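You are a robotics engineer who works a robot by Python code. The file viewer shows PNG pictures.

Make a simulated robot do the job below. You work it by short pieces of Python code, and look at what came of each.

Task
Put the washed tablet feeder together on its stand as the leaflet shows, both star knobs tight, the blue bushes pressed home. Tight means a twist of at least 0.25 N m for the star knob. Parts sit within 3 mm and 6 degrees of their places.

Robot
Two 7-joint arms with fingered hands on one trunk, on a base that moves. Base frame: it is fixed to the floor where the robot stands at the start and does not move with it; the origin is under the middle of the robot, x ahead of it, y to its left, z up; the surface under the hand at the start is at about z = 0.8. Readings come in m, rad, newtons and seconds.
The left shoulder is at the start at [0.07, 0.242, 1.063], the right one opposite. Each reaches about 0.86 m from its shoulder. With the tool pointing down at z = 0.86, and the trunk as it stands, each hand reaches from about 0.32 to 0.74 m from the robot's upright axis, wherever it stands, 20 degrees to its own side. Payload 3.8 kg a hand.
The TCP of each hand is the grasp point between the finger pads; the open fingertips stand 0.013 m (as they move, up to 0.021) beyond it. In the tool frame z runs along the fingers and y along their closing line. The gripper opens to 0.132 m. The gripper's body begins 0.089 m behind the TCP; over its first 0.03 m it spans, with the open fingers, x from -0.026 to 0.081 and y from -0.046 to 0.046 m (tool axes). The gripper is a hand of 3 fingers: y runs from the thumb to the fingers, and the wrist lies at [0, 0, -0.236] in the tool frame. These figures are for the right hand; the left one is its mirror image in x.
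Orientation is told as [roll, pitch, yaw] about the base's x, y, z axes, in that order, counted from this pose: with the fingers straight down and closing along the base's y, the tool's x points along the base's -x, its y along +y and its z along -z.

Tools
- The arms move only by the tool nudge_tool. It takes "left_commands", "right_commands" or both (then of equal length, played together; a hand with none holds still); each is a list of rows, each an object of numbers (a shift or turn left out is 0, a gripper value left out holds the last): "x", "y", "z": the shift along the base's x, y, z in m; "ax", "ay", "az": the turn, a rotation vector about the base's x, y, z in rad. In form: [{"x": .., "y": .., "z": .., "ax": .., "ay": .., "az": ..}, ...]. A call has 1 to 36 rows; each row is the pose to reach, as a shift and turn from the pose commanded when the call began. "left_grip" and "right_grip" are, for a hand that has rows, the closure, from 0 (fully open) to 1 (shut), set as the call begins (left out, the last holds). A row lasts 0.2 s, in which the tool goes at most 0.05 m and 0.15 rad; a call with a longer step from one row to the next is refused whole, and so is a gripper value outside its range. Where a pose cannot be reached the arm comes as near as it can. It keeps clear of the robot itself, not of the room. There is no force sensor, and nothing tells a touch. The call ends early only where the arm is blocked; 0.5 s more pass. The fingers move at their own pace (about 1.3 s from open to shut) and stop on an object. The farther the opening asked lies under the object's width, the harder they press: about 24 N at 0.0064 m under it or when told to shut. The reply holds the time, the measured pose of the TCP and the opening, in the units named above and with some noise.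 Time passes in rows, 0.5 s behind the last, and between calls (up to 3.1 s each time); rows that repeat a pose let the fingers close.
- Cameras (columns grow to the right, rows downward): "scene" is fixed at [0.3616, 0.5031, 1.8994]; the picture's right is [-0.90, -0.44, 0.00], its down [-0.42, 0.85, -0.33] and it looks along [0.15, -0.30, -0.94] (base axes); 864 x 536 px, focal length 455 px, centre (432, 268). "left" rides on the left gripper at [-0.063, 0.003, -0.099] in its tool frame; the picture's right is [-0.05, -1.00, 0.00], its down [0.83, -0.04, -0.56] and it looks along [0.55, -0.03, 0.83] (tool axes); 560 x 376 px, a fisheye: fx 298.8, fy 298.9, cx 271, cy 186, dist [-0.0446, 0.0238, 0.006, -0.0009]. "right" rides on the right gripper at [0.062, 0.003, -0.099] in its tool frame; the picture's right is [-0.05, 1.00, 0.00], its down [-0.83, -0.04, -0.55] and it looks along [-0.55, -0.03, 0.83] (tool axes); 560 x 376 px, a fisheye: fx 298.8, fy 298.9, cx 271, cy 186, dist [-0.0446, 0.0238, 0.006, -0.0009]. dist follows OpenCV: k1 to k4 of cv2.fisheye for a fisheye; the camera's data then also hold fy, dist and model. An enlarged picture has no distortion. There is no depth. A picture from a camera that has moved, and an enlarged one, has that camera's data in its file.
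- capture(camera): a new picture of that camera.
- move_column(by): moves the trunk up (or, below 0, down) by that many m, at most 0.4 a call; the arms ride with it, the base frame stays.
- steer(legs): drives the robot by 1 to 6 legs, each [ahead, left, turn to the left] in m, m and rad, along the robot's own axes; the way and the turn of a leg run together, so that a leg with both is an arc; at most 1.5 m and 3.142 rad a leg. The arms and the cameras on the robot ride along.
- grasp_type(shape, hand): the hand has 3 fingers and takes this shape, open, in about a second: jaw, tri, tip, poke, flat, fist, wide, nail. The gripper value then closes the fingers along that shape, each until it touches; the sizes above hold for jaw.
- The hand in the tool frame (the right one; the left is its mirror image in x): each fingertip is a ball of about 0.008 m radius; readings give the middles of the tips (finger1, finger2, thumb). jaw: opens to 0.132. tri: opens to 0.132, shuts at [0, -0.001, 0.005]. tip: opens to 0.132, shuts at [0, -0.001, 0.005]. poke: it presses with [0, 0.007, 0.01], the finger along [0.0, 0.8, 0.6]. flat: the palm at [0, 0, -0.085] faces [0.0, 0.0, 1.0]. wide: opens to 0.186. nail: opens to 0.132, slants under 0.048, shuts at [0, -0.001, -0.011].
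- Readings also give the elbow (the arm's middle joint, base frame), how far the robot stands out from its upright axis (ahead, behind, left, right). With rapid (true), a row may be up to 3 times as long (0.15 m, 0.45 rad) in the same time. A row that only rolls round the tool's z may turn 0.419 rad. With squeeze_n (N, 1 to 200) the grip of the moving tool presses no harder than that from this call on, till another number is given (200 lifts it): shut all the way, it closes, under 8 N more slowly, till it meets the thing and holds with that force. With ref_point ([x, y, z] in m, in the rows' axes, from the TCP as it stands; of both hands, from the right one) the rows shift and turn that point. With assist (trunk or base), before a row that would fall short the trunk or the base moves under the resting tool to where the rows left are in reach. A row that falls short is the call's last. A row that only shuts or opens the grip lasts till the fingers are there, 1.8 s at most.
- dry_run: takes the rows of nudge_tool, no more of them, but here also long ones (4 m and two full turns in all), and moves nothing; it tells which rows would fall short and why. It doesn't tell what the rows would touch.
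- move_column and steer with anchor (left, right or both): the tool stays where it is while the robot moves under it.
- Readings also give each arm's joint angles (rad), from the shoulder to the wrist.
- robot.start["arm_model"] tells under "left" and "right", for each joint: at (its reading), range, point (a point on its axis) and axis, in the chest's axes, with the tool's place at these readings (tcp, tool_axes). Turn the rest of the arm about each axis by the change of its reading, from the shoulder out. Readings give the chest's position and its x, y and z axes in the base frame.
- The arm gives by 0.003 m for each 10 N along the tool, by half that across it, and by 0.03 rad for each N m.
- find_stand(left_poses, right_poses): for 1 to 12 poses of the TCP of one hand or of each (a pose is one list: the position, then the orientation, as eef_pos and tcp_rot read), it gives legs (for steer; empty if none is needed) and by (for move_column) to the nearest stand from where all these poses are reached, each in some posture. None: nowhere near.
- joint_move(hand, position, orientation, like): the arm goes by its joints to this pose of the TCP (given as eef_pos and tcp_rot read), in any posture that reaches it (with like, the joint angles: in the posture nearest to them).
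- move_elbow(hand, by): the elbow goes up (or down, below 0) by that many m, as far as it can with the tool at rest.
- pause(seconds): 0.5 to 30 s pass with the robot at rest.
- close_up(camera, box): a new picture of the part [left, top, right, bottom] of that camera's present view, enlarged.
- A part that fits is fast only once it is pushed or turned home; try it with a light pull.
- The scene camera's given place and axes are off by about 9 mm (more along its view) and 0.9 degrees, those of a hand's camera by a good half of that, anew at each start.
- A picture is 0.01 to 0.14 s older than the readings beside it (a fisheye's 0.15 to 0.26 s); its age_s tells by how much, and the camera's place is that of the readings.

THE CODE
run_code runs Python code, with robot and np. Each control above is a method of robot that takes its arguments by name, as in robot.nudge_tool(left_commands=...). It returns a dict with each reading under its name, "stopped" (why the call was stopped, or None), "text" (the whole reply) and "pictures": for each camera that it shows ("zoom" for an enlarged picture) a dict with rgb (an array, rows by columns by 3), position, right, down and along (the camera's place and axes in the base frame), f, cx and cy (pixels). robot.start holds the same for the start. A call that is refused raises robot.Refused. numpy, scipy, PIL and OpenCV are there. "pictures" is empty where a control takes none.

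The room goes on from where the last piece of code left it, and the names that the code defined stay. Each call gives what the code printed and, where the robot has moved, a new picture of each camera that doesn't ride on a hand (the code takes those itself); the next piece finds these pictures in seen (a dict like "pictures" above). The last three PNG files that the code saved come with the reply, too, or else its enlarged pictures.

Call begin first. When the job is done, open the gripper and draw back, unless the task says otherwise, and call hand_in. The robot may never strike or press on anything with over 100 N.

Request:
begin()

```text
The code runs in /workdir/runs/start0.
time: 0.0
left_eef_pos: [0.2759, 0.2487, 1.1602]
left_tcp_rot: [0.0, 0.001, 0.0]
left_finger_gap: 0.1318
left_shape: jaw
left_fingertips: [[-0.0123, 0.0745, 0.005], [0.0121, 0.0746, 0.0049], [-0.001, -0.075, 0.0042]]
left_joint angles: [0.585, 2.306, 0.738, 1.974, -0.545, 1.857, -0.588]
left_elbow: [0.1086, 0.4695, 1.2879]
right_eef_pos: [0.4378, -0.0162, 0.9874]
right_tcp_rot: [0.0, -0.004, 0.0]
right_finger_gap: 0.132
right_shape: jaw
right_fingertips: [[0.0118, 0.074, 0.0053], [-0.0118, 0.0738, 0.0045], [0.0006, -0.0747, 0.0045]]
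right_joint angles: [2.018, 0.712, -0.929, 1.78, 1.728, -1.927, -0.017]
right_elbow: [0.4027, -0.2939, 1.1153]
trunk travel left (down, up): [-0.375, 0.107]
robot x, y, heading: [0.0017, -0.0016, -0.004]
stands out: [0.491, 0.28, 0.548, 0.356]
chest position: [0.0406, -0.0019, 1.074]
chest axes: [[0.8929, 0.0, -0.4503], [0.0, 1.0, 0.0], [0.4503, 0.0, 0.8929]]
at 0 s; pictures: scene
```

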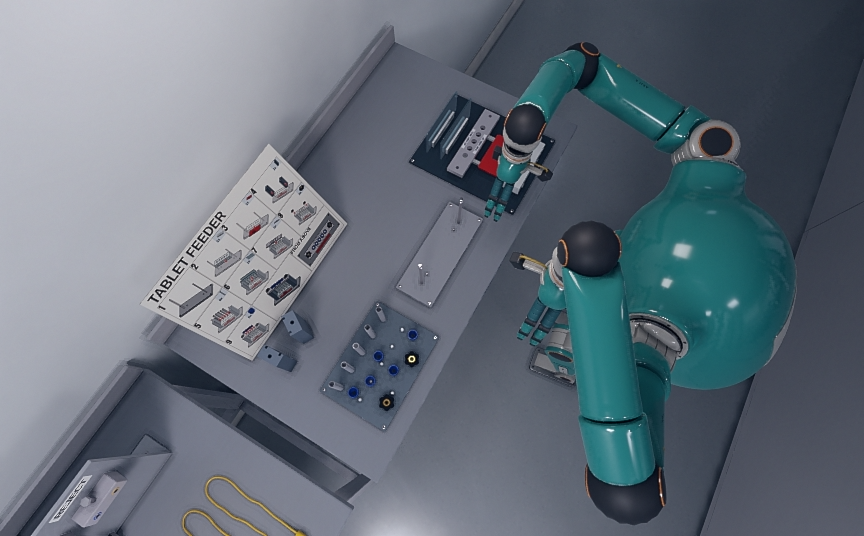

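```python
from PIL import Image
import cv2, time
print(robot.start.keys())
print(robot.start['arm_model'])
def save(p,name):
    Image.fromarray(p['rgb']).save(name)
r=robot.close_up(camera='scene',box=[135,135,355,365]); save(r['pictures']['zoom'],'a.png'); print(r['pictures']['zoom']['rgb'].shape, r['text'])
r=robot.close_up(camera='scene',box=[400,80,570,230]); save(r['pictures']['zoom'],'b.png')
r=robot.close_up(camera='scene',box=[245,285,455,440]); save(r['pictures']['zoom'],'c.png')
```

```text
dict_keys(['stopped', 'text', 'time', 'left_eef_pos', 'left_tcp_rot', 'left_finger_gap', 'left_shape', 'left_fingertips', 'left_joint angles', 'left_elbow', 'right_eef_pos', 'right_tcp_rot', 'right_finger_gap', 'right_shape', 'right_fingertips', 'right_joint angles', 'right_elbow', 'trunk travel left (down, up)', 'robot x, y, heading', 'stands out', 'chest position', 'chest axes', 'pictures', 'arm_model'])
{'left': {'at': [0.58469, 2.30575, 0.73845, 1.97362, -0.54402, 1.85668, -0.58905], 'range': [[-1.15192, 2.96706], [-0.40143, 2.56563], [-2.56563, 2.56563], [0.03491, 2.51327], [-2.86234, 2.86234], [-2.00713, 2.00713], [-3.00197, 3.00197]], 'point': [[0.02, 0.1739, 0.0], [0.0313, 0.2419, 0.0032], [0.0088, 0.3157, 0.0616], [-0.0355, 0.4717, 0.2213], [-0.0054, 0.4102, 0.2938], [0.0652, 0.2488, 0.3935], [0.0899, 0.2487, 0.3443]], 'axis': [[0.0, -0.9553, -0.2955], [0.8339, -0.1631, 0.5273], [0.2326, -0.7625, -0.6037], [0.9315, 0.3532, -0.0872], [-0.3485, 0.7976, -0.4923], [0.743, 0.5553, 0.3737], [-0.45, 0.0011, 0.893]], 'slides': [False, False, False, False, False, False, False], 'tcp': [0.1715, 0.2485, 0.1824], 'tool_axes': [[-0.893, 0.0003, -0.45], [0.0008, 1.0, -0.0009], [0.45, -0.0011, -0.893]]}, 'right': {'at': [2.01708, 0.71244, -0.92904, 1.78093, 1.727, -1.92632, -0.01745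], 'range': [[-1.15192, 2.96706], [-0.40143, 2.56563], [-2.56563, 2.56563], [0.03491, 2.51327], [-2.86234, 2.86234], [-2.00713, 2.00713], [-3.00197, 3.00197]], 'point': [[0.02, -0.1739, 0.0], [0.0384, -0.2343, 0.0279], [0.1183, -0.26, 0.0759], [0.3058, -0.2934, 0.2007], [0.3163, -0.2063, 0.248], [0.2876, -0.0166, 0.3124], [0.3124, -0.0166, 0.2633]], 'axis': [[0.0, -0.9553, 0.2955], [0.4317, -0.2666, -0.8617], [0.8264, -0.2661, 0.4963], [-0.5622, -0.341, 0.7534], [-0.1419, 0.9373, 0.3184], [0.8923, -0.0182, 0.4511], [0.4512, 0.0, -0.8924]], 'slides': [False, False, False, False, False, False, False], 'tcp': [0.3943, -0.0166, 0.1015], 'tool_axes': [[-0.8924, 0.0007, -0.4512], [0.0006, 1.0, 0.0003], [0.4512, 0.0, -0.8924]]}}
(536, 864, 3) 2.33 times; it has an f, cx and cy of its own
at 0 s; pictures: a.png, b.png, c.png
```

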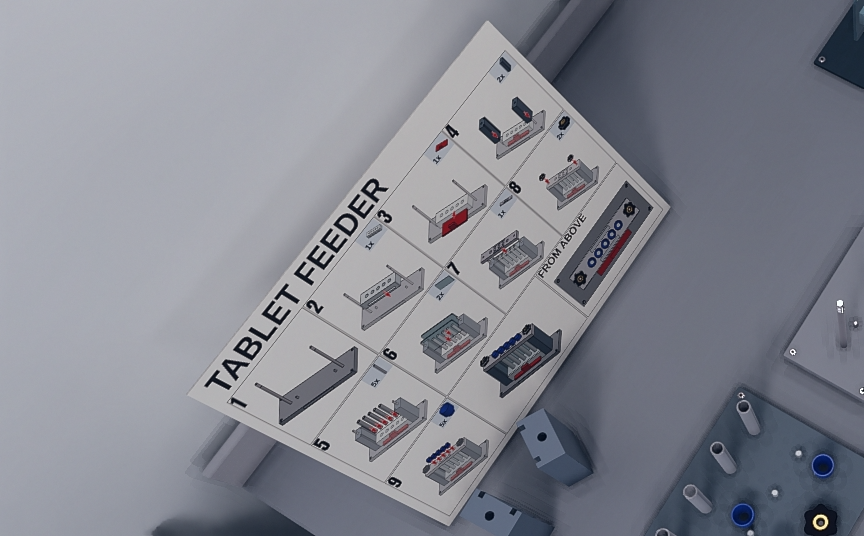

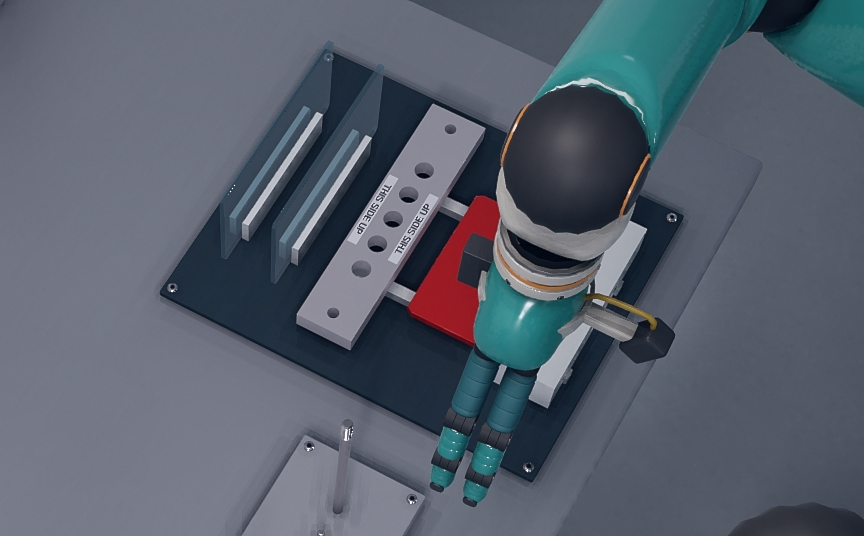

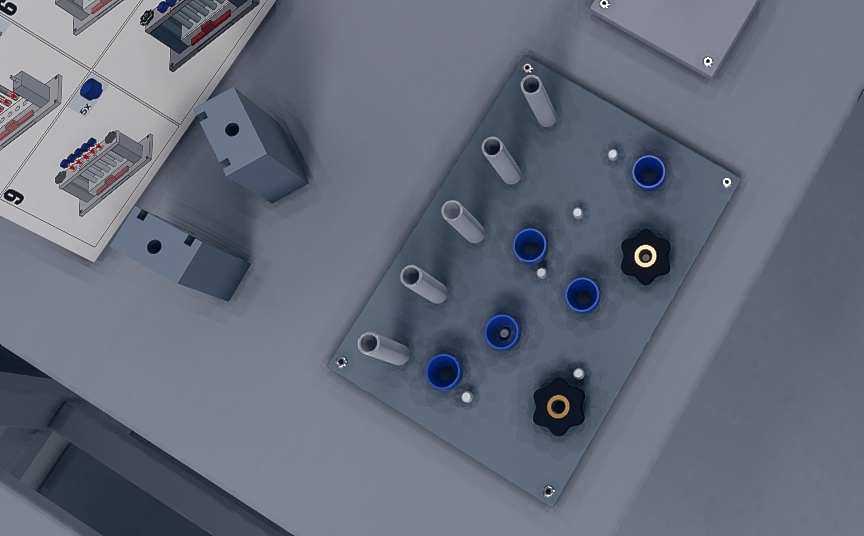

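```python
def ray(p,u,v):
    # pinhole or fisheye
    if p.get('model') and 'fish' in str(p.get('model')):
        K=np.array([[p['f'],0,p['cx']],[0,p['fy'],p['cy']],[0,0,1.]])
        n=cv2.fisheye.undistortPoints(np.array([[[u,v]]],float),K,np.array(p['dist'],float))[0,0]
    else:
        n=np.array([(u-p['cx'])/p['f'],(v-p['cy'])/p.get('fy',p['f'])])
    d=np.array(p['right'])*n[0]+np.array(p['down'])*n[1]+np.array(p['along'])
    return np.array(p['position'],float),d/np.linalg.norm(d)
def proj(p,X):
    X=np.atleast_2d(np.array(X,float))-np.array(p['position'])
    M=np.array([p['right'],p['down'],p['along']],float)
    c=X@np.linalg.inv(M)
    if p.get('model') and 'fish' in str(p.get('model')):
        r=np.hypot(c[:,0],c[:,1]); th=np.arctan2(r,c[:,2]); k=p['dist']
        td=th*(1+k[0]*th**2+k[1]*th**4+k[2]*th**6+k[3]*th**8)
        s=td/np.maximum(r,1e-12)
        return np.c_[p['f']*c[:,0]*s+p['cx'],p['fy']*c[:,1]*s+p['cy']]
    return np.c_[p['f']*c[:,0]/c[:,2]+p['cx'],p.get('fy',p['f'])*c[:,1]/c[:,2]+p['cy']]
def onz(p,u,v,z):
    o,d=ray(p,u,v); return o+d*(z-o[2])/d[2]
S=robot.start['pictures']['scene']
print({k:v for k,v in S.items() if k!='rgb'})
# leaflet corners in scene px
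cor=np.array([[141,304],[269,144],[348,224],[252,360]],np.float32)
W,H=1800,1200
Hm=cv2.getPerspectiveTransform(np.array([[0,0],[W,0],[W,H],[0,H]],np.float32),cor)
out=np.zeros((H,W,3),np.uint8)
gx,gy=np.meshgrid(np.arange(W),np.arange(H))
q=cv2.perspectiveTransform(np.stack([gx,gy],-1).astype(np.float32),Hm)
nrm=np.stack([(q[...,0]-S['cx'])/S['f'],(q[...,1]-S['cy'])/S['f'],np.ones((H,W))],-1)@np.array([S['right'],S['down'],S['along']])
for x0 in (130,230):
  for y0 in (135,210,285):
    z=robot.close_up(camera='scene',box=[x0,y0,x0+135,y0+84])['pictures']['zoom']
    uv=proj(z,nrm.reshape(-1,3)+np.array(z['position'])).reshape(H,W,2).astype(np.float32)
    m=(uv[...,0]>1)&(uv[...,0]<862)&(uv[...,1]>1)&(uv[...,1]<534)
    im=cv2.remap(z['rgb'],uv[...,0],uv[...,1],cv2.INTER_CUBIC)
    out[m]=im[m]
Image.fromarray(out).save('a.png')
print({k:v for k,v in z.items() if k!='rgb'})
```

```text
{'position': array([0.3616, 0.5031, 1.8994]), 'right': array([-0.8966, -0.4428,  0.    ]), 'down': array([-0.4176,  0.8455, -0.3329]), 'along': array([ 0.1474, -0.2984, -0.943 ]), 'f': 454.7, 'cx': 432.0, 'cy': 268.0, 'age_s': 0.026}
{'position': array([0.3616, 0.5031, 1.8994]), 'right': array([-0.8966, -0.4428,  0.    ]), 'down': array([-0.4176,  0.8455, -0.3329]), 'along': array([ 0.1474, -0.2984, -0.943 ]), 'f': 2901.5, 'cx': 1290.2, 'cy': -108.5, 'age_s': 0.026}
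at 0 s; pictures: a.png
```

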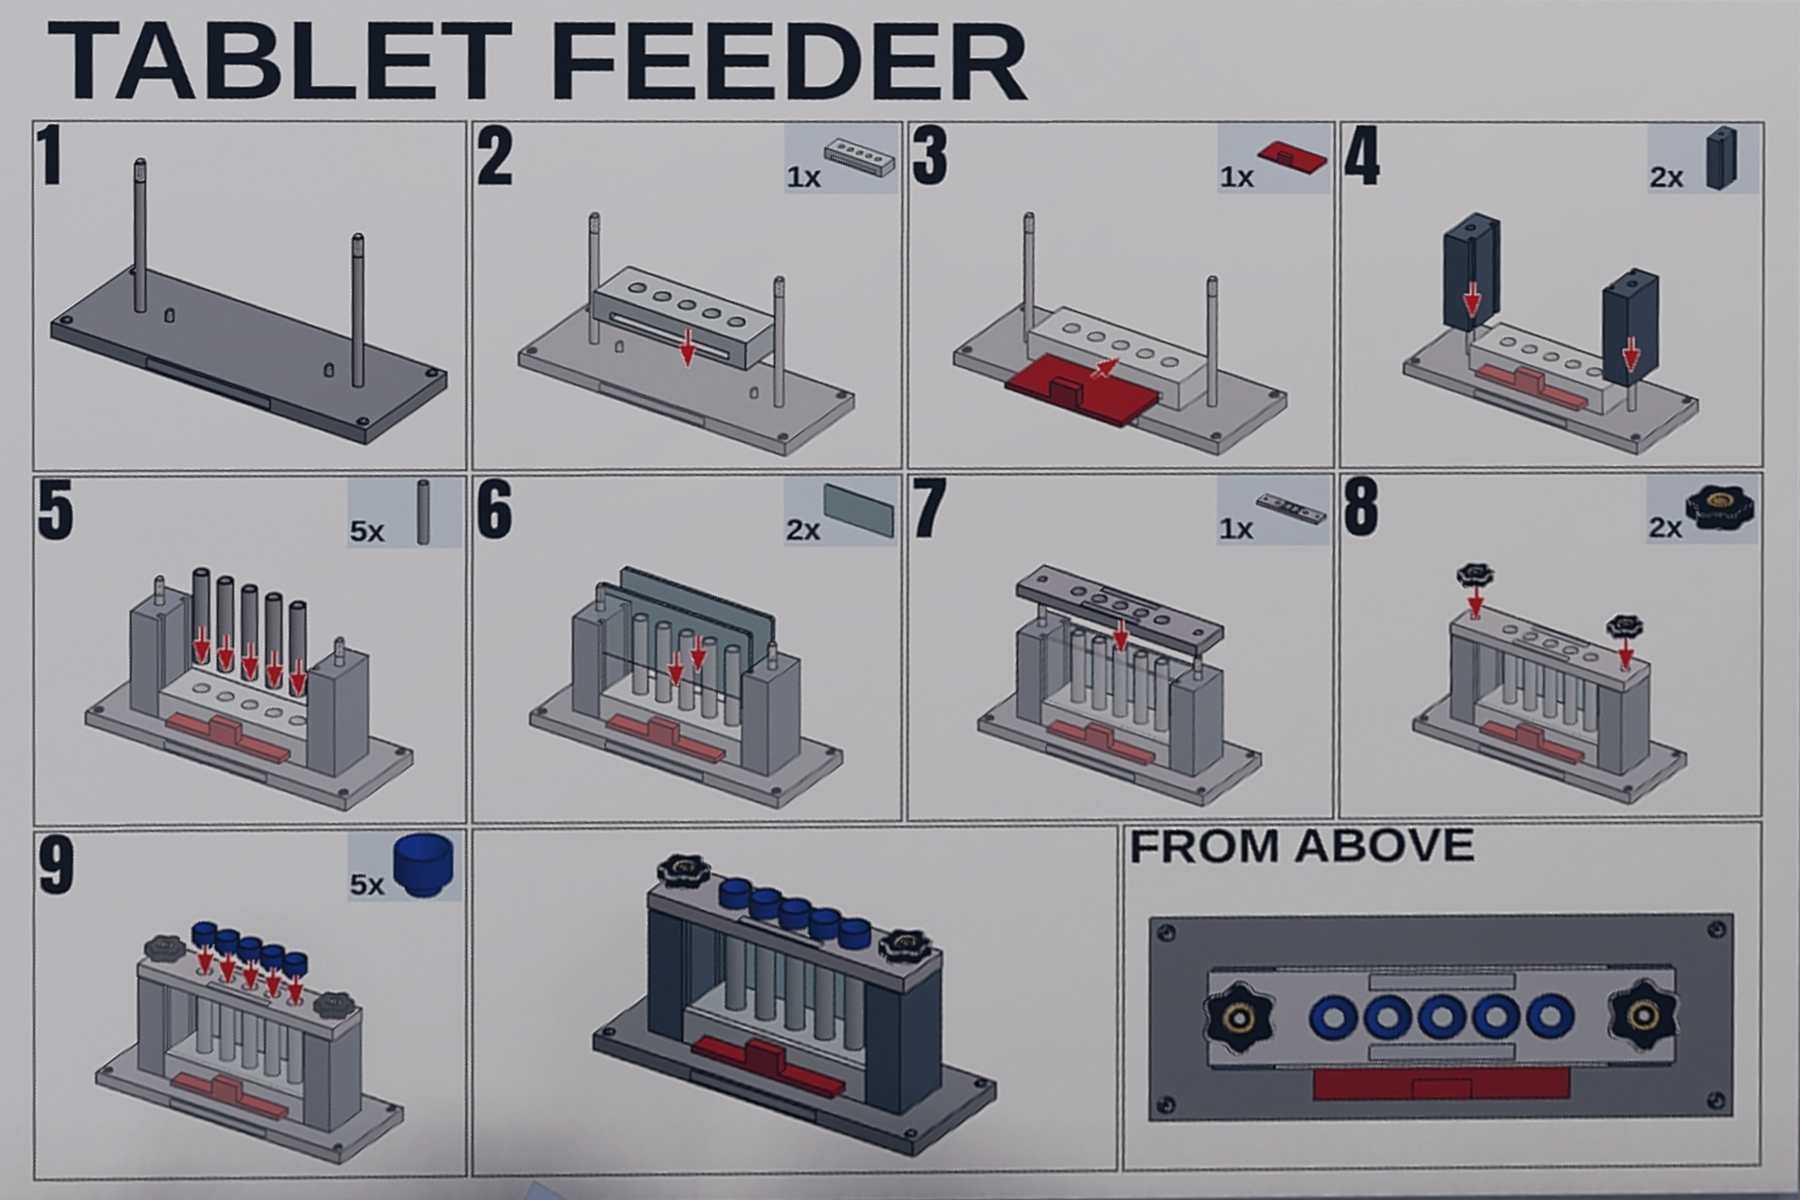

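```python
z=robot.close_up(camera='scene',box=[370,190,510,315])['pictures']['zoom']; save(z,'a.png')
for n,uv in dict(st1=(395,287),st2=(428,310),st3=(484,219),st4=(451,199),trayR1=(409,162),trayR2=(455,93),trayR3=(554,139),trayR4=(514,214),trL1=(377,300),trL2=(439,336),trL3=(384,431),trL4=(320,390),post1=(305,337),post2=(287,366),edge1=(576,127),edge2=(376,482)).items():
    print(n,onz(S,*uv,0.8).round(3))
L=robot.capture(camera='left')['pictures']['left']; save(L,'b.png')
R=robot.capture(camera='right')['pictures']['right']; save(R,'c.png')
print({k:v for k,v in L.items() if k!='rgb'});print({k:v for k,v in R.items() if k!='rgb'})
```

```text
st1 [0.595 0.242 0.8  ]
st2 [0.493 0.259 0.8  ]
st3 [ 0.471 -0.03   0.8  ]
st4 [ 0.575 -0.045  0.8  ]
trayR1 [ 0.73  -0.098  0.8  ]
trayR2 [ 0.716 -0.369  0.8  ]
trayR3 [ 0.394 -0.348  0.8  ]
trayR4 [ 0.405 -0.079  0.8  ]
trL1 [0.619 0.292 0.8  ]
trL2 [0.44  0.305 0.8  ]
trL3 [0.457 0.556 0.8  ]
trL4 [0.634 0.543 0.8  ]
post1 [0.732 0.452 0.8  ]
post2 [0.734 0.53  0.8  ]
edge1 [ 0.352 -0.414  0.8  ]
edge2 [0.423 0.657 0.8  ]
{'position': array([0.3384, 0.2521, 1.2591]), 'right': array([ 5.120e-02, -9.987e-01, -9.000e-04]), 'down': array([-0.8305, -0.043 ,  0.5555]), 'along': array([-0.5548, -0.0277, -0.8315]), 'f': 298.8, 'cx': 271.0, 'cy': 186.0, 'fy': 298.9, 'dist': array([-0.0446,  0.0238,  0.006 , -0.0009]), 'model': 'fisheye', 'age_s': 0.224}
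{'position': array([ 0.3758, -0.0133,  1.0854]), 'right': array([ 5.200e-02,  9.986e-01, -4.000e-04]), 'down': array([ 0.8293, -0.043 ,  0.5571]), 'along': array([ 0.5563, -0.0294, -0.8305]), 'f': 298.8, 'cx': 271.0, 'cy': 186.0, 'fy': 298.9, 'dist': array([-0.0446,  0.0238,  0.006 , -0.0009]), 'model': 'fisheye', 'age_s': 0.215}
at 0 s; pictures: a.png, b.png, c.png
```

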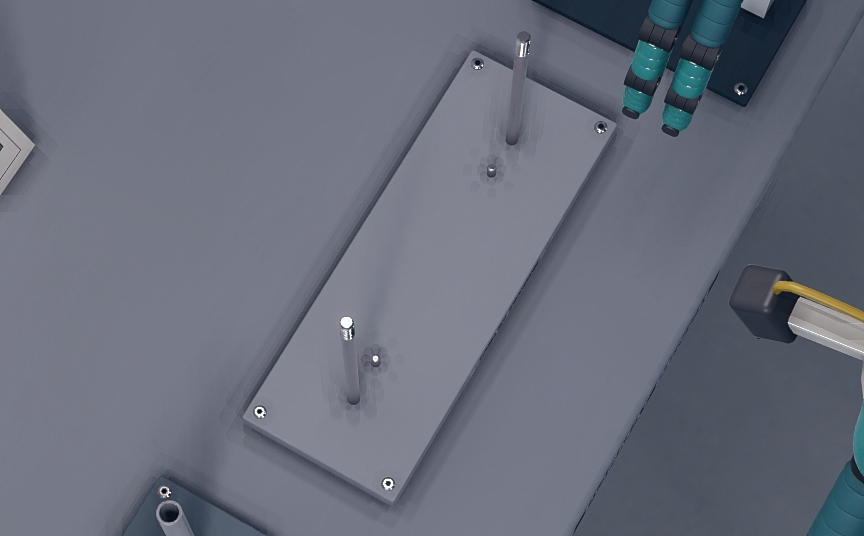

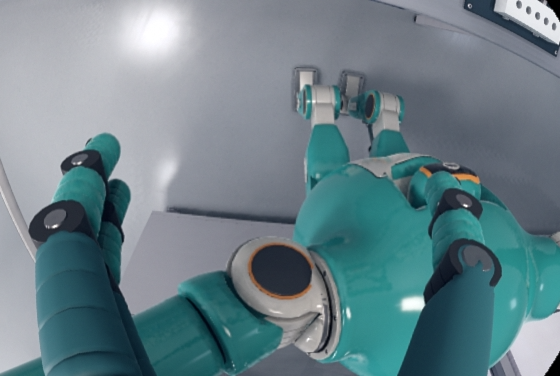

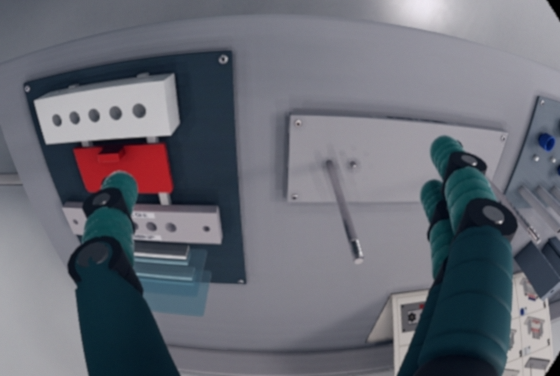

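```python
from scipy.spatial.transform import Rotation as Ro
R0=np.diag([-1.,1,-1])
def Rm(rpy): return Ro.from_euler('xyz',rpy).as_matrix()@R0
def rpy_of(R): return Ro.from_matrix(R@R0).as_euler('xyz')
r=robot.capture(camera='right'); print(r.keys()); print(r['text'])
A=[]
t=time.time()
for i in range(10):
    r=robot.pause(seconds=0.5)
    p=robot.capture(camera='right')['pictures']['right']
    A.append(np.r_[r['right_eef_pos'],r['right_tcp_rot'],r['right_finger_gap'],p['position'],p['along'],r['robot x, y, heading']])
A=np.array(A); np.set_printoptions(precision=4,suppress=True,linewidth=200)
print(A); print(A.std(0)); print(time.time()-t)
print(r['text'])
for nm,kw in dict(
  a=dict(right_poses=[[0.44,-0.22,0.83,0,0,-1.57],[0.535,0.107,0.83,0,0,-1.57],[0.535,0.107,1.03,0,0,-1.57],[0.68,-0.22,0.87,0,0,-1.57]]),
  b=dict(left_poses=[[0.73,0.45,0.87,0,0,-1.57],[0.73,0.53,0.87,0,0,-1.57],[0.535,0.0,0.87,0,0,-1.57],[0.535,0.0,1.03,0,0,-1.57]])).items():
    print(nm,robot.find_stand(**kw)['text'])
```

```text
dict_keys(['stopped', 'text', 'taken', 'pictures'])
taken
[[ 0.4378 -0.0162  0.9874  0.     -0.004   0.      0.132   0.3757 -0.0133  1.0854  0.5566 -0.0294 -0.8303  0.0017 -0.0016 -0.004 ]
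 [ 0.4378 -0.0162  0.9874  0.     -0.004   0.      0.132   0.3757 -0.0133  1.0854  0.5564 -0.0294 -0.8304  0.0017 -0.0016 -0.004 ]
 [ 0.4378 -0.0162  0.9874  0.     -0.004   0.      0.132   0.3758 -0.0133  1.0854  0.5564 -0.0294 -0.8305  0.0017 -0.0016 -0.004 ]
 [ 0.4378 -0.0162  0.9874  0.     -0.004   0.      0.132   0.3758 -0.0133  1.0854  0.5564 -0.0294 -0.8304  0.0017 -0.0016 -0.004 ]
 [ 0.4378 -0.0162  0.9874  0.     -0.004   0.      0.132   0.3758 -0.0133  1.0854  0.5564 -0.0294 -0.8304  0.0017 -0.0016 -0.004 ]
 [ 0.4378 -0.0162  0.9874  0.     -0.004   0.      0.132   0.3758 -0.0133  1.0854  0.5564 -0.0294 -0.8304  0.0017 -0.0016 -0.004 ]
 [ 0.4378 -0.0162  0.9874  0.     -0.004   0.      0.132   0.3758 -0.0133  1.0854  0.5564 -0.0294 -0.8304  0.0017 -0.0016 -0.004 ]
 [ 0.4378 -0.0162  0.9874  0.     -0.004   0.      0.132   0.3758 -0.0133  1.0854  0.5564 -0.0294 -0.8304  0.0017 -0.0016 -0.004 ]
 [ 0.4378 -0.0162  0.9874  0.     -0.004   0.      0.132   0.3758 -0.0133  1.0854  0.5564 -0.0294 -0.8304  0.0017 -0.0016 -0.004 ]
 [ 0.4378 -0.0162  0.9874  0.     -0.004   0.      0.132   0.3758 -0.0133  1.0854  0.5564 -0.0294 -0.8304  0.0017 -0.0016 -0.004 ]]
[0.     0.     0.     0.     0.     0.     0.     0.     0.     0.     0.0001 0.     0.     0.     0.     0.    ]
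21.940058708190918
time: 5.1
left_eef_pos: [0.2759, 0.2487, 1.1602]
left_tcp_rot: [0.0, 0.001, 0.0]
left_finger_gap: 0.1318
left_shape: jaw
left_fingertips: [[-0.0123, 0.0745, 0.005], [0.0121, 0.0746, 0.0049], [-0.001, -0.075, 0.0042]]
left_joint angles: [0.585, 2.306, 0.738, 1.974, -0.545, 1.857, -0.588]
left_elbow: [0.1086, 0.4695, 1.2879]
right_eef_pos: [0.4378, -0.0162, 0.9874]
right_tcp_rot: [0.0, -0.004, 0.0]
right_finger_gap: 0.132
right_shape: jaw
right_fingertips: [[0.0118, 0.074, 0.0053], [-0.0118, 0.0738, 0.0045], [0.0006, -0.0747, 0.0045]]
right_joint angles: [2.018, 0.712, -0.929, 1.78, 1.726, -1.927, -0.017]
right_elbow: [0.4027, -0.2939, 1.1153]
trunk travel left (down, up): [-0.375, 0.107]
robot x, y, heading: [0.0017, -0.0016, -0.004]
stands out: [0.491, 0.28, 0.548, 0.356]
chest position: [0.0406, -0.0019, 1.074]
chest axes: [[0.8929, 0.0, -0.4503], [0.0, 1.0, 0.0], [0.4503, 0.0, 0.8929]]
a legs: [[0.15, 0.075, 0.0]]
by: 0.0
b legs: [[0.225, 0.075, 0.0]]
by: 0.0
at 5 s; pictures: scene
```

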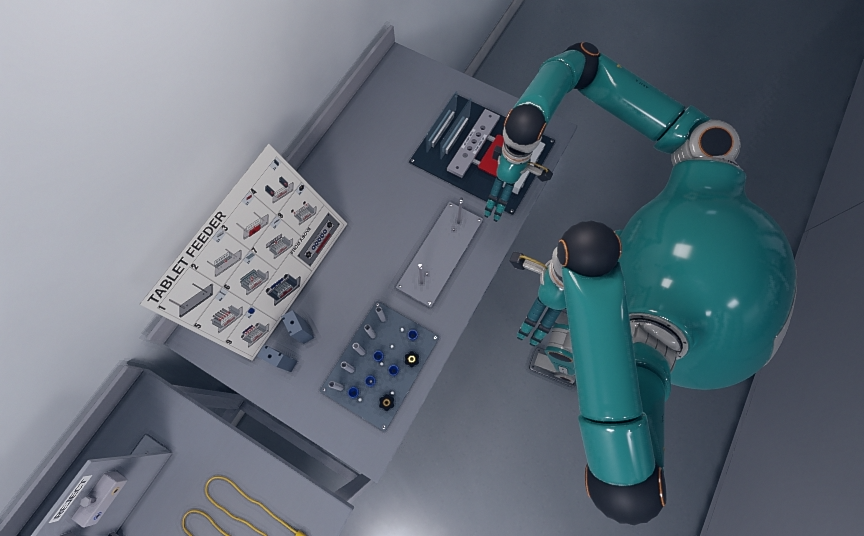

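```python
from scipy.optimize import least_squares
AM=robot.start['arm_model']
ST={'r':r}
def chestT(r=None):
    r=r or ST['r']; return np.array(r['chest position']),np.array(r['chest axes']).T
def fk(h,q,ch=None,full=False):
    m=AM[h]; c,C=ch or chestT()
    Rr=np.eye(3); t=np.zeros(3); pts=[]
    for i in range(7):
        a=np.array(m['axis'][i]); a=a/np.linalg.norm(a); p=np.array(m['point'][i])
        pts.append(C@(Rr@p+t)+c)
        Ri=Ro.from_rotvec(a*(q[i]-m['at'][i])).as_matrix()
        t=t+Rr@(p-Ri@p); Rr=Rr@Ri
    P=C@(Rr@np.array(m['tcp'])+t)+c; Rt=C@Rr@np.array(m['tool_axes']).T
    return (P,Rt,np.array(pts)) if full else (P,Rt)
for h in ('left','right'):
    P,Rt,pts=fk(h,r[h+'_joint angles'],full=True); print(P,rpy_of(Rt)); print(pts)
def ik(h,P,Rt,q0,ch=None,w=0.002):
    rg=np.array(AM[h]['range']); mid=rg.mean(1); hw=(rg[:,1]-rg[:,0])/2
    def f(q):
        p,R=fk(h,q,ch)
        return np.r_[p-P,0.3*Ro.from_matrix(R@Rt.T).as_rotvec(),w*((q-mid)/hw)**4]
    s=least_squares(f,np.clip(q0,rg[:,0]+1e-3,rg[:,1]-1e-3),bounds=(rg[:,0],rg[:,1]),max_nfev=60)
    return s.x,np.linalg.norm(s.fun[:6]),np.minimum(s.x-rg[:,0],rg[:,1]-s.x).min()
c,C=chestT()
for off in ([0.15,0.08,0],[0.15,0.08,0.08]):
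  ch=(c+np.array(off),C); print(off)
  for h,P,yaw in [('right',[0.44,-0.22,0.83],-1.57),('right',[0.535,0.107,0.83],-1.57),('right',[0.535,0.107,1.03],-1.57),('right',[0.68,-0.22,0.87],-1.57),('right',[0.535,0.107,0.83],1.57),('right',[0.535,0.107,1.03],1.57),('right',[0.535,0.107,1.03],0),
    ('left',[0.73,0.53,0.89],-1.57),('left',[0.53,0.01,1.06],-1.57),('left',[0.53,0.01,1.06],1.57),('left',[0.53,0.2,1.06],3.14),('left',[0.48,0.33,0.82],-1.57)]:
    q,e,mg=ik(h,np.array(P),Rm([0,0,yaw]),np.array(r[h+'_joint angles']),ch)
    print(h,P,yaw,q.round(2),round(e,4),round(mg,2),fk(h,q,ch,True)[2][3].round(2))
```

```text
[0.276  0.2468 1.1595] [ 0.0002 -0.0002  0.0011]
[[0.0585 0.172  1.065 ]
 [0.07   0.24   1.0628]
 [0.0762 0.3138 1.1251]
 [0.1085 0.4698 1.2876]
 [0.168  0.4082 1.3388]
 [0.276  0.2468 1.3959]
 [0.2759 0.2468 1.3409]]
[ 0.4387 -0.0184  0.9874] [-0.0004 -0.0024 -0.0017]
[[ 0.0585 -0.1758  1.065 ]
 [ 0.0875 -0.2362  1.0816]
 [ 0.1804 -0.2618  1.0886]
 [ 0.404  -0.2951  1.1158]
 [ 0.4347 -0.208   1.1533]
 [ 0.4381 -0.0183  1.2238]
 [ 0.4382 -0.0183  1.1688]]
[0.15, 0.08, 0]
right [0.44, -0.22, 0.83] -1.57 [-0.77  1.94  1.1   2.51  1.61 -1.24  1.12] 0.0003 0.0 [ 0.29 -0.46  1.16]
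right [0.535, 0.107, 0.83] -1.57 [ 2.15  0.65 -1.54  1.95  1.66 -1.33  1.74] 0.0 0.56 [ 0.56 -0.18  1.13]
right [0.535, 0.107, 1.03] -1.57 [ 2.46  0.74 -1.33  1.79  2.07 -1.6   1.6 ] 0.0 0.4 [ 0.52 -0.19  1.24]
right [0.68, -0.22, 0.87] -1.57 [ 1.94  1.41 -1.44  1.73  1.74 -1.45  0.75] 0.0 0.56 [ 0.44 -0.4   1.14]
right [0.535, 0.107, 0.83] 1.57 [ 2.14  0.65 -1.53  1.95  1.66 -1.33 -1.4 ] 0.0 0.56 [ 0.56 -0.18  1.13]
right [0.535, 0.107, 1.03] 1.57 [ 2.46  0.74 -1.33  1.79  2.07 -1.61 -1.53] 0.0 0.4 [ 0.52 -0.19  1.24]
right [0.535, 0.107, 1.03] 0 [ 2.46  0.74 -1.33  1.79  2.07 -1.61  0.03] 0.0 0.4 [ 0.52 -0.19  1.24]
left [0.73, 0.53, 0.89] -1.57 [-1.15  2.44  1.57  1.01 -1.31  1.5  -3.  ] 0.0041 0.0 [0.43 0.54 1.14]
left [0.53, 0.01, 1.06] -1.57 [-0.43  2.57  1.57  2.04 -0.9   1.26 -1.75] 0.1459 0.0 [0.41 0.48 1.26]
left [0.53, 0.01, 1.06] 1.57 [-0.43  2.57  1.57  2.04 -0.9   1.26  1.39] 0.1459 0.0 [0.41 0.48 1.26]
left [0.53, 0.2, 1.06] 3.14 [-0.48  2.57  1.57  1.88 -0.92  1.63  2.82] 0.0044 0.0 [0.41 0.48 1.26]
left [0.48, 0.33, 0.82] -1.57 [-0.57  2.25  0.88  2.4  -1.47  1.06 -1.9 ] 0.0 0.11 [0.37 0.57 1.2 ]
[0.15, 0.08, 0.08]
right [0.44, -0.22, 0.83] -1.57 [ 0.38  1.12 -0.05  2.51  1.17 -1.87  0.98] 0.0046 0.0 [ 0.26 -0.45  0.99]
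right [0.535, 0.107, 0.83] -1.57 [ 1.98  0.58 -1.6   1.9   1.47 -1.28  1.76] 0.0 0.61 [ 0.56 -0.18  1.15]
right [0.535, 0.107, 1.03] -1.57 [ 2.34  0.72 -1.41  1.9   1.92 -1.48  1.67] 0.0 0.53 [ 0.54 -0.19  1.28]
right [0.68, -0.22, 0.87] -1.57 [ 1.73  1.35 -1.38  1.72  1.61 -1.34  0.77] 0.0 0.67 [ 0.45 -0.4   1.17]
right [0.535, 0.107, 0.83] 1.57 [ 1.99  0.58 -1.6   1.9   1.48 -1.28 -1.38] 0.0 0.61 [ 0.56 -0.18  1.15]
right [0.535, 0.107, 1.03] 1.57 [ 2.34  0.72 -1.4   1.9   1.92 -1.48 -1.47] 0.0 0.52 [ 0.54 -0.19  1.28]
right [0.535, 0.107, 1.03] 0 [ 2.34  0.72 -1.4   1.9   1.92 -1.48  0.1 ] 0.0 0.53 [ 0.54 -0.19  1.28]
left [0.73, 0.53, 0.89] -1.57 [ 1.67  1.39 -1.3   1.24 -1.44  1.41 -2.91] 0.0 0.09 [0.44 0.57 1.17]
left [0.53, 0.01, 1.06] -1.57 [-0.6   2.57  1.57  2.15 -1.07  1.16 -1.69] 0.1466 0.0 [0.43 0.48 1.32]
left [0.53, 0.01, 1.06] 1.57 [-0.6   2.57  1.57  2.15 -1.07  1.16  1.45] 0.1467 0.0 [0.43 0.48 1.32]
left [0.53, 0.2, 1.06] 3.14 [-0.65  2.57  1.56  2.03 -1.07  1.48  2.89] 0.0015 0.0 [0.43 0.48 1.31]
left [0.48, 0.33, 0.82] -1.57 [-0.81  2.4   0.81  2.33 -1.74  0.85 -1.75] 0.0 0.16 [0.41 0.54 1.26]
at 5 s; pictures: none, as the robot has not moved
```

```python
def upd(r):
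    ST['r']=r
    if r.get('stopped'): print('STOPPED:',r['stopped'])
    return r
def pose(h):
    r=ST['r']; return np.array(r[h+'_eef_pos'],float),Rm(r[h+'_tcp_rot'])
def rows_of(L):
    return [dict(x=float(d[0]),y=float(d[1]),z=float(d[2]),ax=float(w[0]),ay=float(w[1]),az=float(w[2])) for d,w in L]
def send(h,L,grip=None,**kw):
    a={h+'_commands':rows_of(L)}
    if grip is not None: a[h+'_grip']=float(grip)
    r=upd(robot.nudge_tool(**a,**kw))
    extra=[l for l in r['text'].split('\n') if not any(l.startswith(k) for k in ('time','left_','right_','trunk travel','robot x','stands out','chest'))]
    if extra: print('  >>',extra)
    return r
def rel(h,d=(0,0,0),w=(0,0,0),step=0.035,astep=0.12,hold=0,grip=None,**kw):
    d=np.array(d,float); w=np.array(w,float)
    n=max(1,int(np.ceil(max(np.linalg.norm(d)/step,np.linalg.norm(w)/astep)-1e-9)))
    k=int(np.ceil((n+hold)/36)); 
    for j in range(k):
        m=int(np.ceil(n/k))
        L=[(d/k*(i+1)/m,w/k*(i+1)/m) for i in range(m)]
        if j==k-1: L+= [L[-1]]*min(hold,36-m)
        r=send(h,L,grip if j==0 else None,**kw)
        if r.get('stopped'): break
    return r
def go(h,P=None,R=None,fix=0,wdir=None,**kw):
    p,Rc=pose(h); P=p if P is None else np.array(P,float); R=Rc if R is None else R
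    if np.ndim(R)==1: R=Rm(R)
    w=Ro.from_matrix(R@Rc.T).as_rotvec()
    if wdir is not None and w[2]*wdir<0 and np.linalg.norm(w)>1: w=w*(1-2*np.pi/np.linalg.norm(w))
    r=rel(h,P-p,w,**kw)
    for i in range(fix):
        p,Rc=pose(h); w=Ro.from_matrix(R@Rc.T).as_rotvec()
        if r.get('stopped') or (np.linalg.norm(P-p)<0.00025 and np.linalg.norm(w)<0.002): break
        if np.linalg.norm(P-p)>0.01: print('far off, no fix'); break
        r=rel(h,P-p,w)
    return r
def show(h):
    r=ST['r']; print(h,'pos',r[h+'_eef_pos'],'rot',r[h+'_tcp_rot'],'gap',r[h+'_finger_gap'],'q',r[h+'_joint angles'],'t',r['time'])
t=time.time()
go('right',[0.42,-0.1,1.09],[0,0,0]); show('right'); print(time.time()-t)
r=upd(robot.steer(legs=[[0.12,0.08,0]])); print(r['text']); print(time.time()-t)
```

```text
>> ["right joints allow a turn about the tool's z of: [3.491, -2.793]"]
right pos [0.4214, -0.1011, 1.0903] rot [-0.002, 0.003, 0.0] gap 0.132 q [2.388, 1.072, -1.178, 1.805, 2.101, -1.845, -0.195] t 6.4
1.3329529762268066
time: 8.1
left_eef_pos: [0.3967, 0.3287, 1.1585]
left_tcp_rot: [0.0, 0.002, 0.0]
left_finger_gap: 0.1318
left_shape: jaw
left_fingertips: [[-0.0123, 0.0745, 0.005], [0.0121, 0.0746, 0.0049], [-0.001, -0.075, 0.0042]]
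left_joint angles: [0.585, 2.306, 0.74, 1.972, -0.545, 1.859, -0.588]
left_elbow: [0.2295, 0.5498, 1.2867]
right_eef_pos: [0.5415, -0.0201, 1.0898]
right_tcp_rot: [-0.003, 0.003, 0.0]
right_finger_gap: 0.132
right_shape: jaw
right_fingertips: [[0.0118, 0.074, 0.0053], [-0.0118, 0.0738, 0.0045], [0.0006, -0.0747, 0.0045]]
right_joint angles: [2.388, 1.068, -1.176, 1.801, 2.1, -1.848, -0.194]
right_elbow: [0.4605, -0.2923, 1.2306]
trunk travel left (down, up): [-0.375, 0.107]
robot x, y, heading: [0.1179, 0.078, -0.006]
stands out: [0.465, 0.28, 0.549, 0.436]
chest position: [0.161, 0.078, 1.0749]
chest axes: [[0.8923, -0.0002, -0.4515], [0.0, 1.0, -0.0004], [0.4515, 0.0004, 0.8923]]
2.9625470638275146
at 8 s; pictures: scene
```

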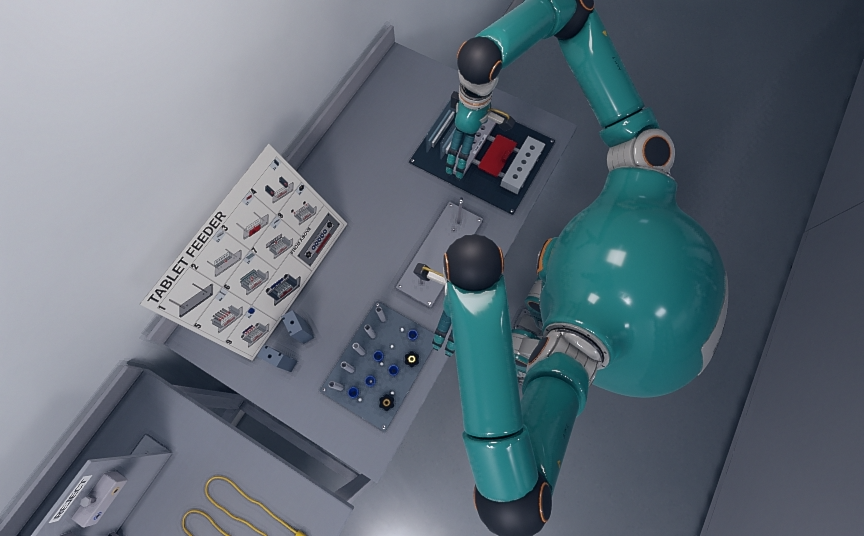

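```python
PICS={}
def cap(cam,name=None):
    p=dict(robot.capture(camera=cam)['pictures'][cam])
    if cam!='scene': p['tcp']=pose(cam); p['hand']=cam
    else: p['hand']='scene'
    if name: PICS[name]=p
    return p
def zoom(cam,box,name=None):
    p=dict(robot.close_up(camera=cam,box=[int(round(b)) for b in box])['pictures']['zoom'])
    if cam!='scene': p['tcp']=pose(cam)
    p['hand']=cam
    if name: PICS[name]=p
    return p
go('right',[0.45,-0.2,1.02],[0,0,0]); show('right')
p=cap('right'); save(p,'a.png')
z=zoom('right',[130,20,430,222]); save(z,'b.png'); print({k:v for k,v in z.items() if k!='rgb'},z['rgb'].shape)
print({k:v for k,v in p.items() if k!='rgb'})
z=zoom('scene',[405,85,560,220]); save(z,'c.png')
```

```text
>> ["right joints allow a turn about the tool's z of: [3.491, -2.443]"]
right pos [0.4498, -0.2022, 1.0199] rot [0.003, -0.002, 0.0] gap 0.132 q [2.164, 1.801, -1.093, 2.325, 2.162, -1.758, -0.468] t 9.9
{'position': array([ 0.3859, -0.197 ,  1.1189]), 'right': array([0.0518, 0.9987, 0.0038]), 'down': array([ 0.8305, -0.0453,  0.5552]), 'along': array([ 0.5546, -0.0255, -0.8317]), 'f': 437.3, 'cx': 258.9, 'cy': 407.1, 'age_s': 0.21, 'tcp': (array([ 0.4498, -0.2022,  1.0199]), array([[-1.   , -0.   ,  0.002],
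       [ 0.   ,  1.   ,  0.003],
       [-0.002,  0.003, -1.   ]])), 'hand': 'right'} (560, 560, 3)
{'position': array([ 0.3859, -0.197 ,  1.1189]), 'right': array([0.0518, 0.9987, 0.0038]), 'down': array([ 0.8305, -0.0453,  0.5552]), 'along': array([ 0.5546, -0.0255, -0.8317]), 'f': 298.8, 'cx': 271.0, 'cy': 186.0, 'fy': 298.9, 'dist': array([-0.0446,  0.0238,  0.006 , -0.0009]), 'model': 'fisheye', 'age_s': 0.21, 'tcp': (array([ 0.4498, -0.2022,  1.0199]), array([[-1.   , -0.   ,  0.002],
       [ 0.   ,  1.   ,  0.003],
       [-0.002,  0.003, -1.   ]])), 'hand': 'right'}
at 10 s; pictures: scene, a.png, b.png, c.png
```

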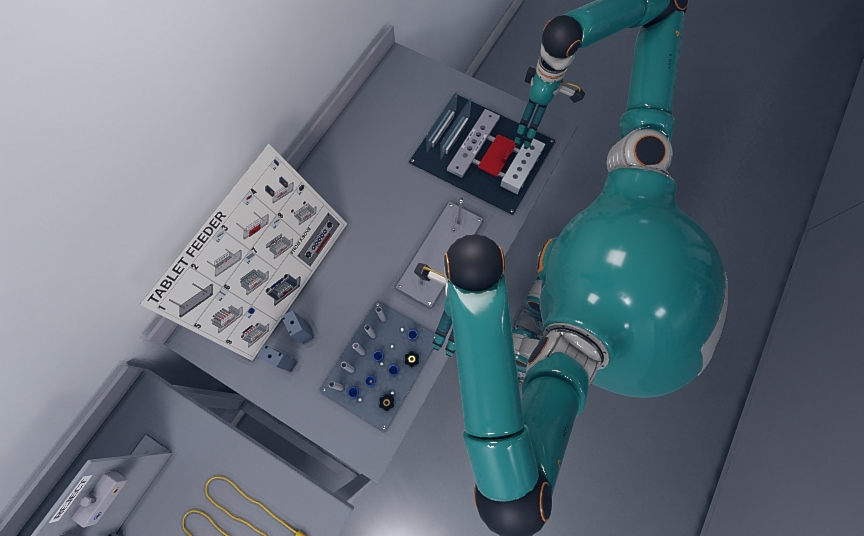

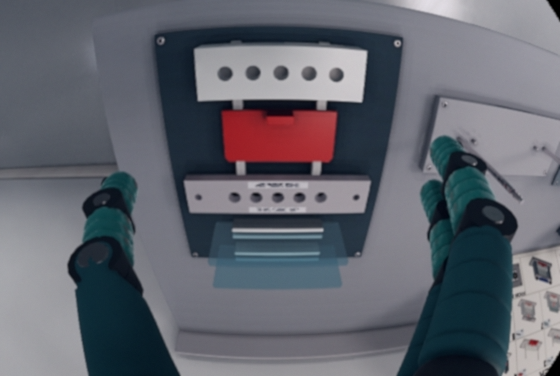

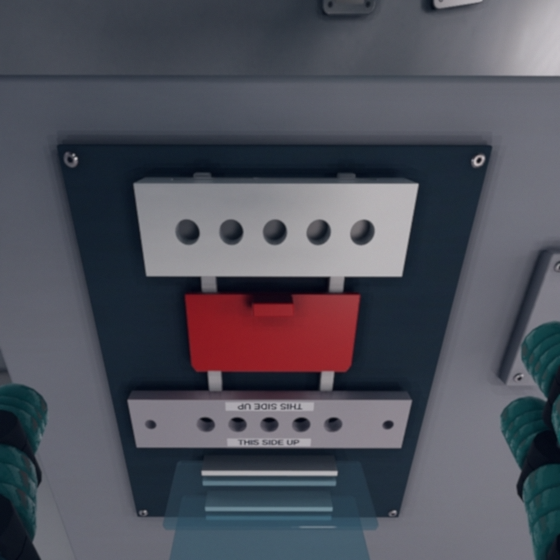

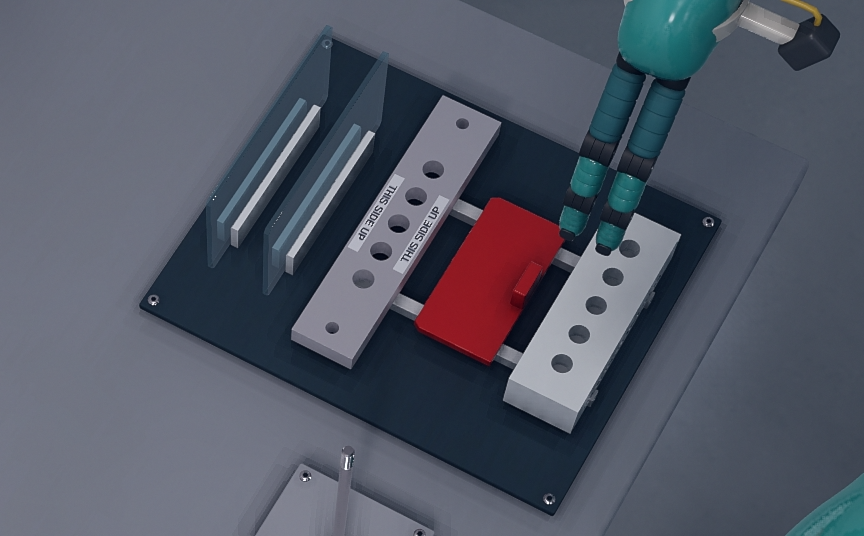

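```python
CAL={'left':np.zeros(6),'right':np.zeros(6),'scene':np.zeros(6)}
def cc(p,cal=None):
    cal=CAL[p['hand']] if cal is None else cal
    M=np.array([p['right'],p['down'],p['along']],float).T
    U,_,Vt=np.linalg.svd(M); M=U@Vt
    M2=M@Ro.from_rotvec(cal[:3]).as_matrix()
    q=dict(p); q['position']=np.array(p['position'])+M@cal[3:]; q['right'],q['down'],q['along']=M2.T
    return q
def PJ(p,X): return proj(cc(p),X)
def ONZ(p,u,v,z): return onz(cc(p),u,v,z)
def tri(obs):
    A=np.zeros((3,3));b=np.zeros(3);rs=[]
    for p,u,v in obs:
        o,d=ray(cc(p),u,v); N=np.eye(3)-np.outer(d,d); A+=N;b+=N@o; rs.append((o,N))
    X=np.linalg.solve(A,b); return X,np.array([np.linalg.norm(N@(X-o)) for o,N in rs])*1000
def base_cam(cam):
    if cam=='scene': return dict(S,hand='scene')
    P,R=pose(cam); T=TC[cam]
    return dict(position=P+R@T[0],right=R@T[1][:,0],down=R@T[1][:,1],along=R@T[1][:,2],f=298.8,fy=298.9,cx=271.,cy=186.,dist=np.array([-0.0446,0.0238,0.006,-0.0009]),model='fisheye',hand=cam)
TC={}
for h in ('left','right'):
    p=cap(h); P,R=pose(h); TC[h]=(R.T@(p['position']-P),R.T@np.array([p['right'],p['down'],p['along']]).T); print(TC[h])
def zoomat(cam,X,name=None,m=6,minsz=0):
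    uv=PJ(base_cam(cam),X); lo=uv.min(0)-m; hi=uv.max(0)+m
    c=(lo+hi)/2; s=np.maximum(hi-lo,minsz)/2; lo=c-s; hi=c+s
    W,H=(864,536) if cam=='scene' else (560,376)
    return zoom(cam,[max(0,lo[0]),max(0,lo[1]),min(W,hi[0]),min(H,hi[1])],name)
def box3(c,s): return np.array(c)+np.array([[i,j,k] for i in(-1,1) for j in(-1,1) for k in(-1,1)])*np.array(s)
def sheet(ps,name,cols=3,scale=1):
    ims=[p['rgb'] if isinstance(p,dict) else p for p in ps]
    h=max(i.shape[0] for i in ims); w=max(i.shape[1] for i in ims); rows=(len(ims)+cols-1)//cols
    o=np.zeros((rows*h,cols*w,3),np.uint8)
    for k,i in enumerate(ims): o[k//cols*h:k//cols*h+i.shape[0],k%cols*w:k%cols*w+i.shape[1]]=i
    if scale!=1: o=cv2.resize(o,None,fx=scale,fy=scale,interpolation=cv2.INTER_AREA if scale<1 else cv2.INTER_CUBIC)
    Image.fromarray(o).save(name)
z=zoom('right',[130,20,430,222],'r0')
bc=ONZ(z,275,231,0.84); print(bc)
views=[([0.48,-0.2,0.96],[0,0,0]),([0.46,-0.2,0.96],[0,0,-1.2]),([0.46,-0.2,1.0],[0,0,-2.4]),([0.46,-0.2,0.97],[0,0,-0.8]),([0.47,-0.2,0.96],[0,0,1.4]),([0.46,-0.2,0.97],[0,0.0,0.5]),([0.5,-0.2,0.95],[0,0.45,0]),([0.47,-0.24,0.95],[0.45,0,0]),([0.5,-0.16,0.97],[-0.3,0.2,0])]
ps=[]
for i,(P,o) in enumerate(views):
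    go('right',P,o); show('right')
    ps.append(zoomat('right',box3(bc,[0.035,0.09,0]),'rb%d'%i))
sheet(ps,'a.png')
```

```text
(array([-0.0608,  0.0028, -0.0988]), array([[-0.0525,  0.8316,  0.5529],
       [-0.9987, -0.0428, -0.0307],
       [-0.0019, -0.5537,  0.8328]]))
(array([ 0.0637,  0.0055, -0.0991]), array([[-0.0518, -0.8316, -0.5529],
       [ 0.9987, -0.0436, -0.028 ],
       [-0.0007, -0.5537,  0.8327]]))
[ 0.4446 -0.1892  0.84  ]
  >> ["right joints allow a turn about the tool's z of: [3.491, -2.443]"]
right pos [0.4792, -0.1982, 0.9604] rot [0.002, 0.001, 0.0] gap 0.132 q [2.016, 1.756, -1.166, 2.335, 1.984, -1.618, -0.494] t 10.8
  >> ["right joints allow a turn about the tool's z of: [2.269, -3.665]"]
right pos [0.4602, -0.2012, 0.9598] rot [0.0, 0.0, -1.198] gap 0.132 q [2.037, 1.805, -1.187, 2.4, 2.0, -1.6, 0.716] t 13.5
  >> ["right joints allow a turn about the tool's z of: [1.047, -4.887]"]
right pos [0.4597, -0.1985, 1.0011] rot [-0.002, 0.004, -2.406] gap 0.132 q [2.135, 1.787, -1.161, 2.337, 2.094, -1.695, 1.927] t 16.1
  >> ["right joints allow a turn about the tool's z of: [2.618, -3.316]"]
right pos [0.4603, -0.1996, 0.9694] rot [-0.002, -0.007, -0.798] gap 0.132 q [1.998, 1.794, -1.129, 2.389, 2.012, -1.623, 0.321] t 19.3
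  >> ["right joints allow a turn about the tool's z of: [4.887, -1.047]"]
right pos [0.4691, -0.2012, 0.9602] rot [0.003, 0.004, 1.402] gap 0.132 q [2.002, 1.782, -1.154, 2.367, 1.991, -1.613, -1.894] t 23.4
  >> ["right joints allow a turn about the tool's z of: [4.014, -1.92]"]
right pos [0.4611, -0.2003, 0.9708] rot [-0.003, 0.0, 0.502] gap 0.132 q [2.011, 1.794, -1.114, 2.381, 2.028, -1.635, -0.976] t 25.4
  >> ["right joints allow a turn about the tool's z of: [3.665, -2.443]"]
right pos [0.4982, -0.1995, 0.9484] rot [-0.004, 0.454, -0.003] gap 0.132 q [1.979, 1.487, -1.309, 1.915, 2.166, -1.861, -0.628] t 27.0
  >> ["right joints allow a turn about the tool's z of: [4.189, -1.92]"]
right pos [0.4705, -0.2398, 0.9512] rot [0.455, -0.005, 0.0] gap 0.132 q [1.833, 2.135, -1.302, 2.201, 2.309, -1.271, -1.152] t 28.7
  >> ["right joints allow a turn about the tool's z of: [3.491, -2.618]"]
right pos [0.5007, -0.159, 0.9681] rot [-0.307, 0.202, 0.0] gap 0.132 q [2.126, 1.3, -1.314, 2.1, 1.99, -1.932, -0.297] t 30.5
at 30 s; pictures: scene, a.png
```

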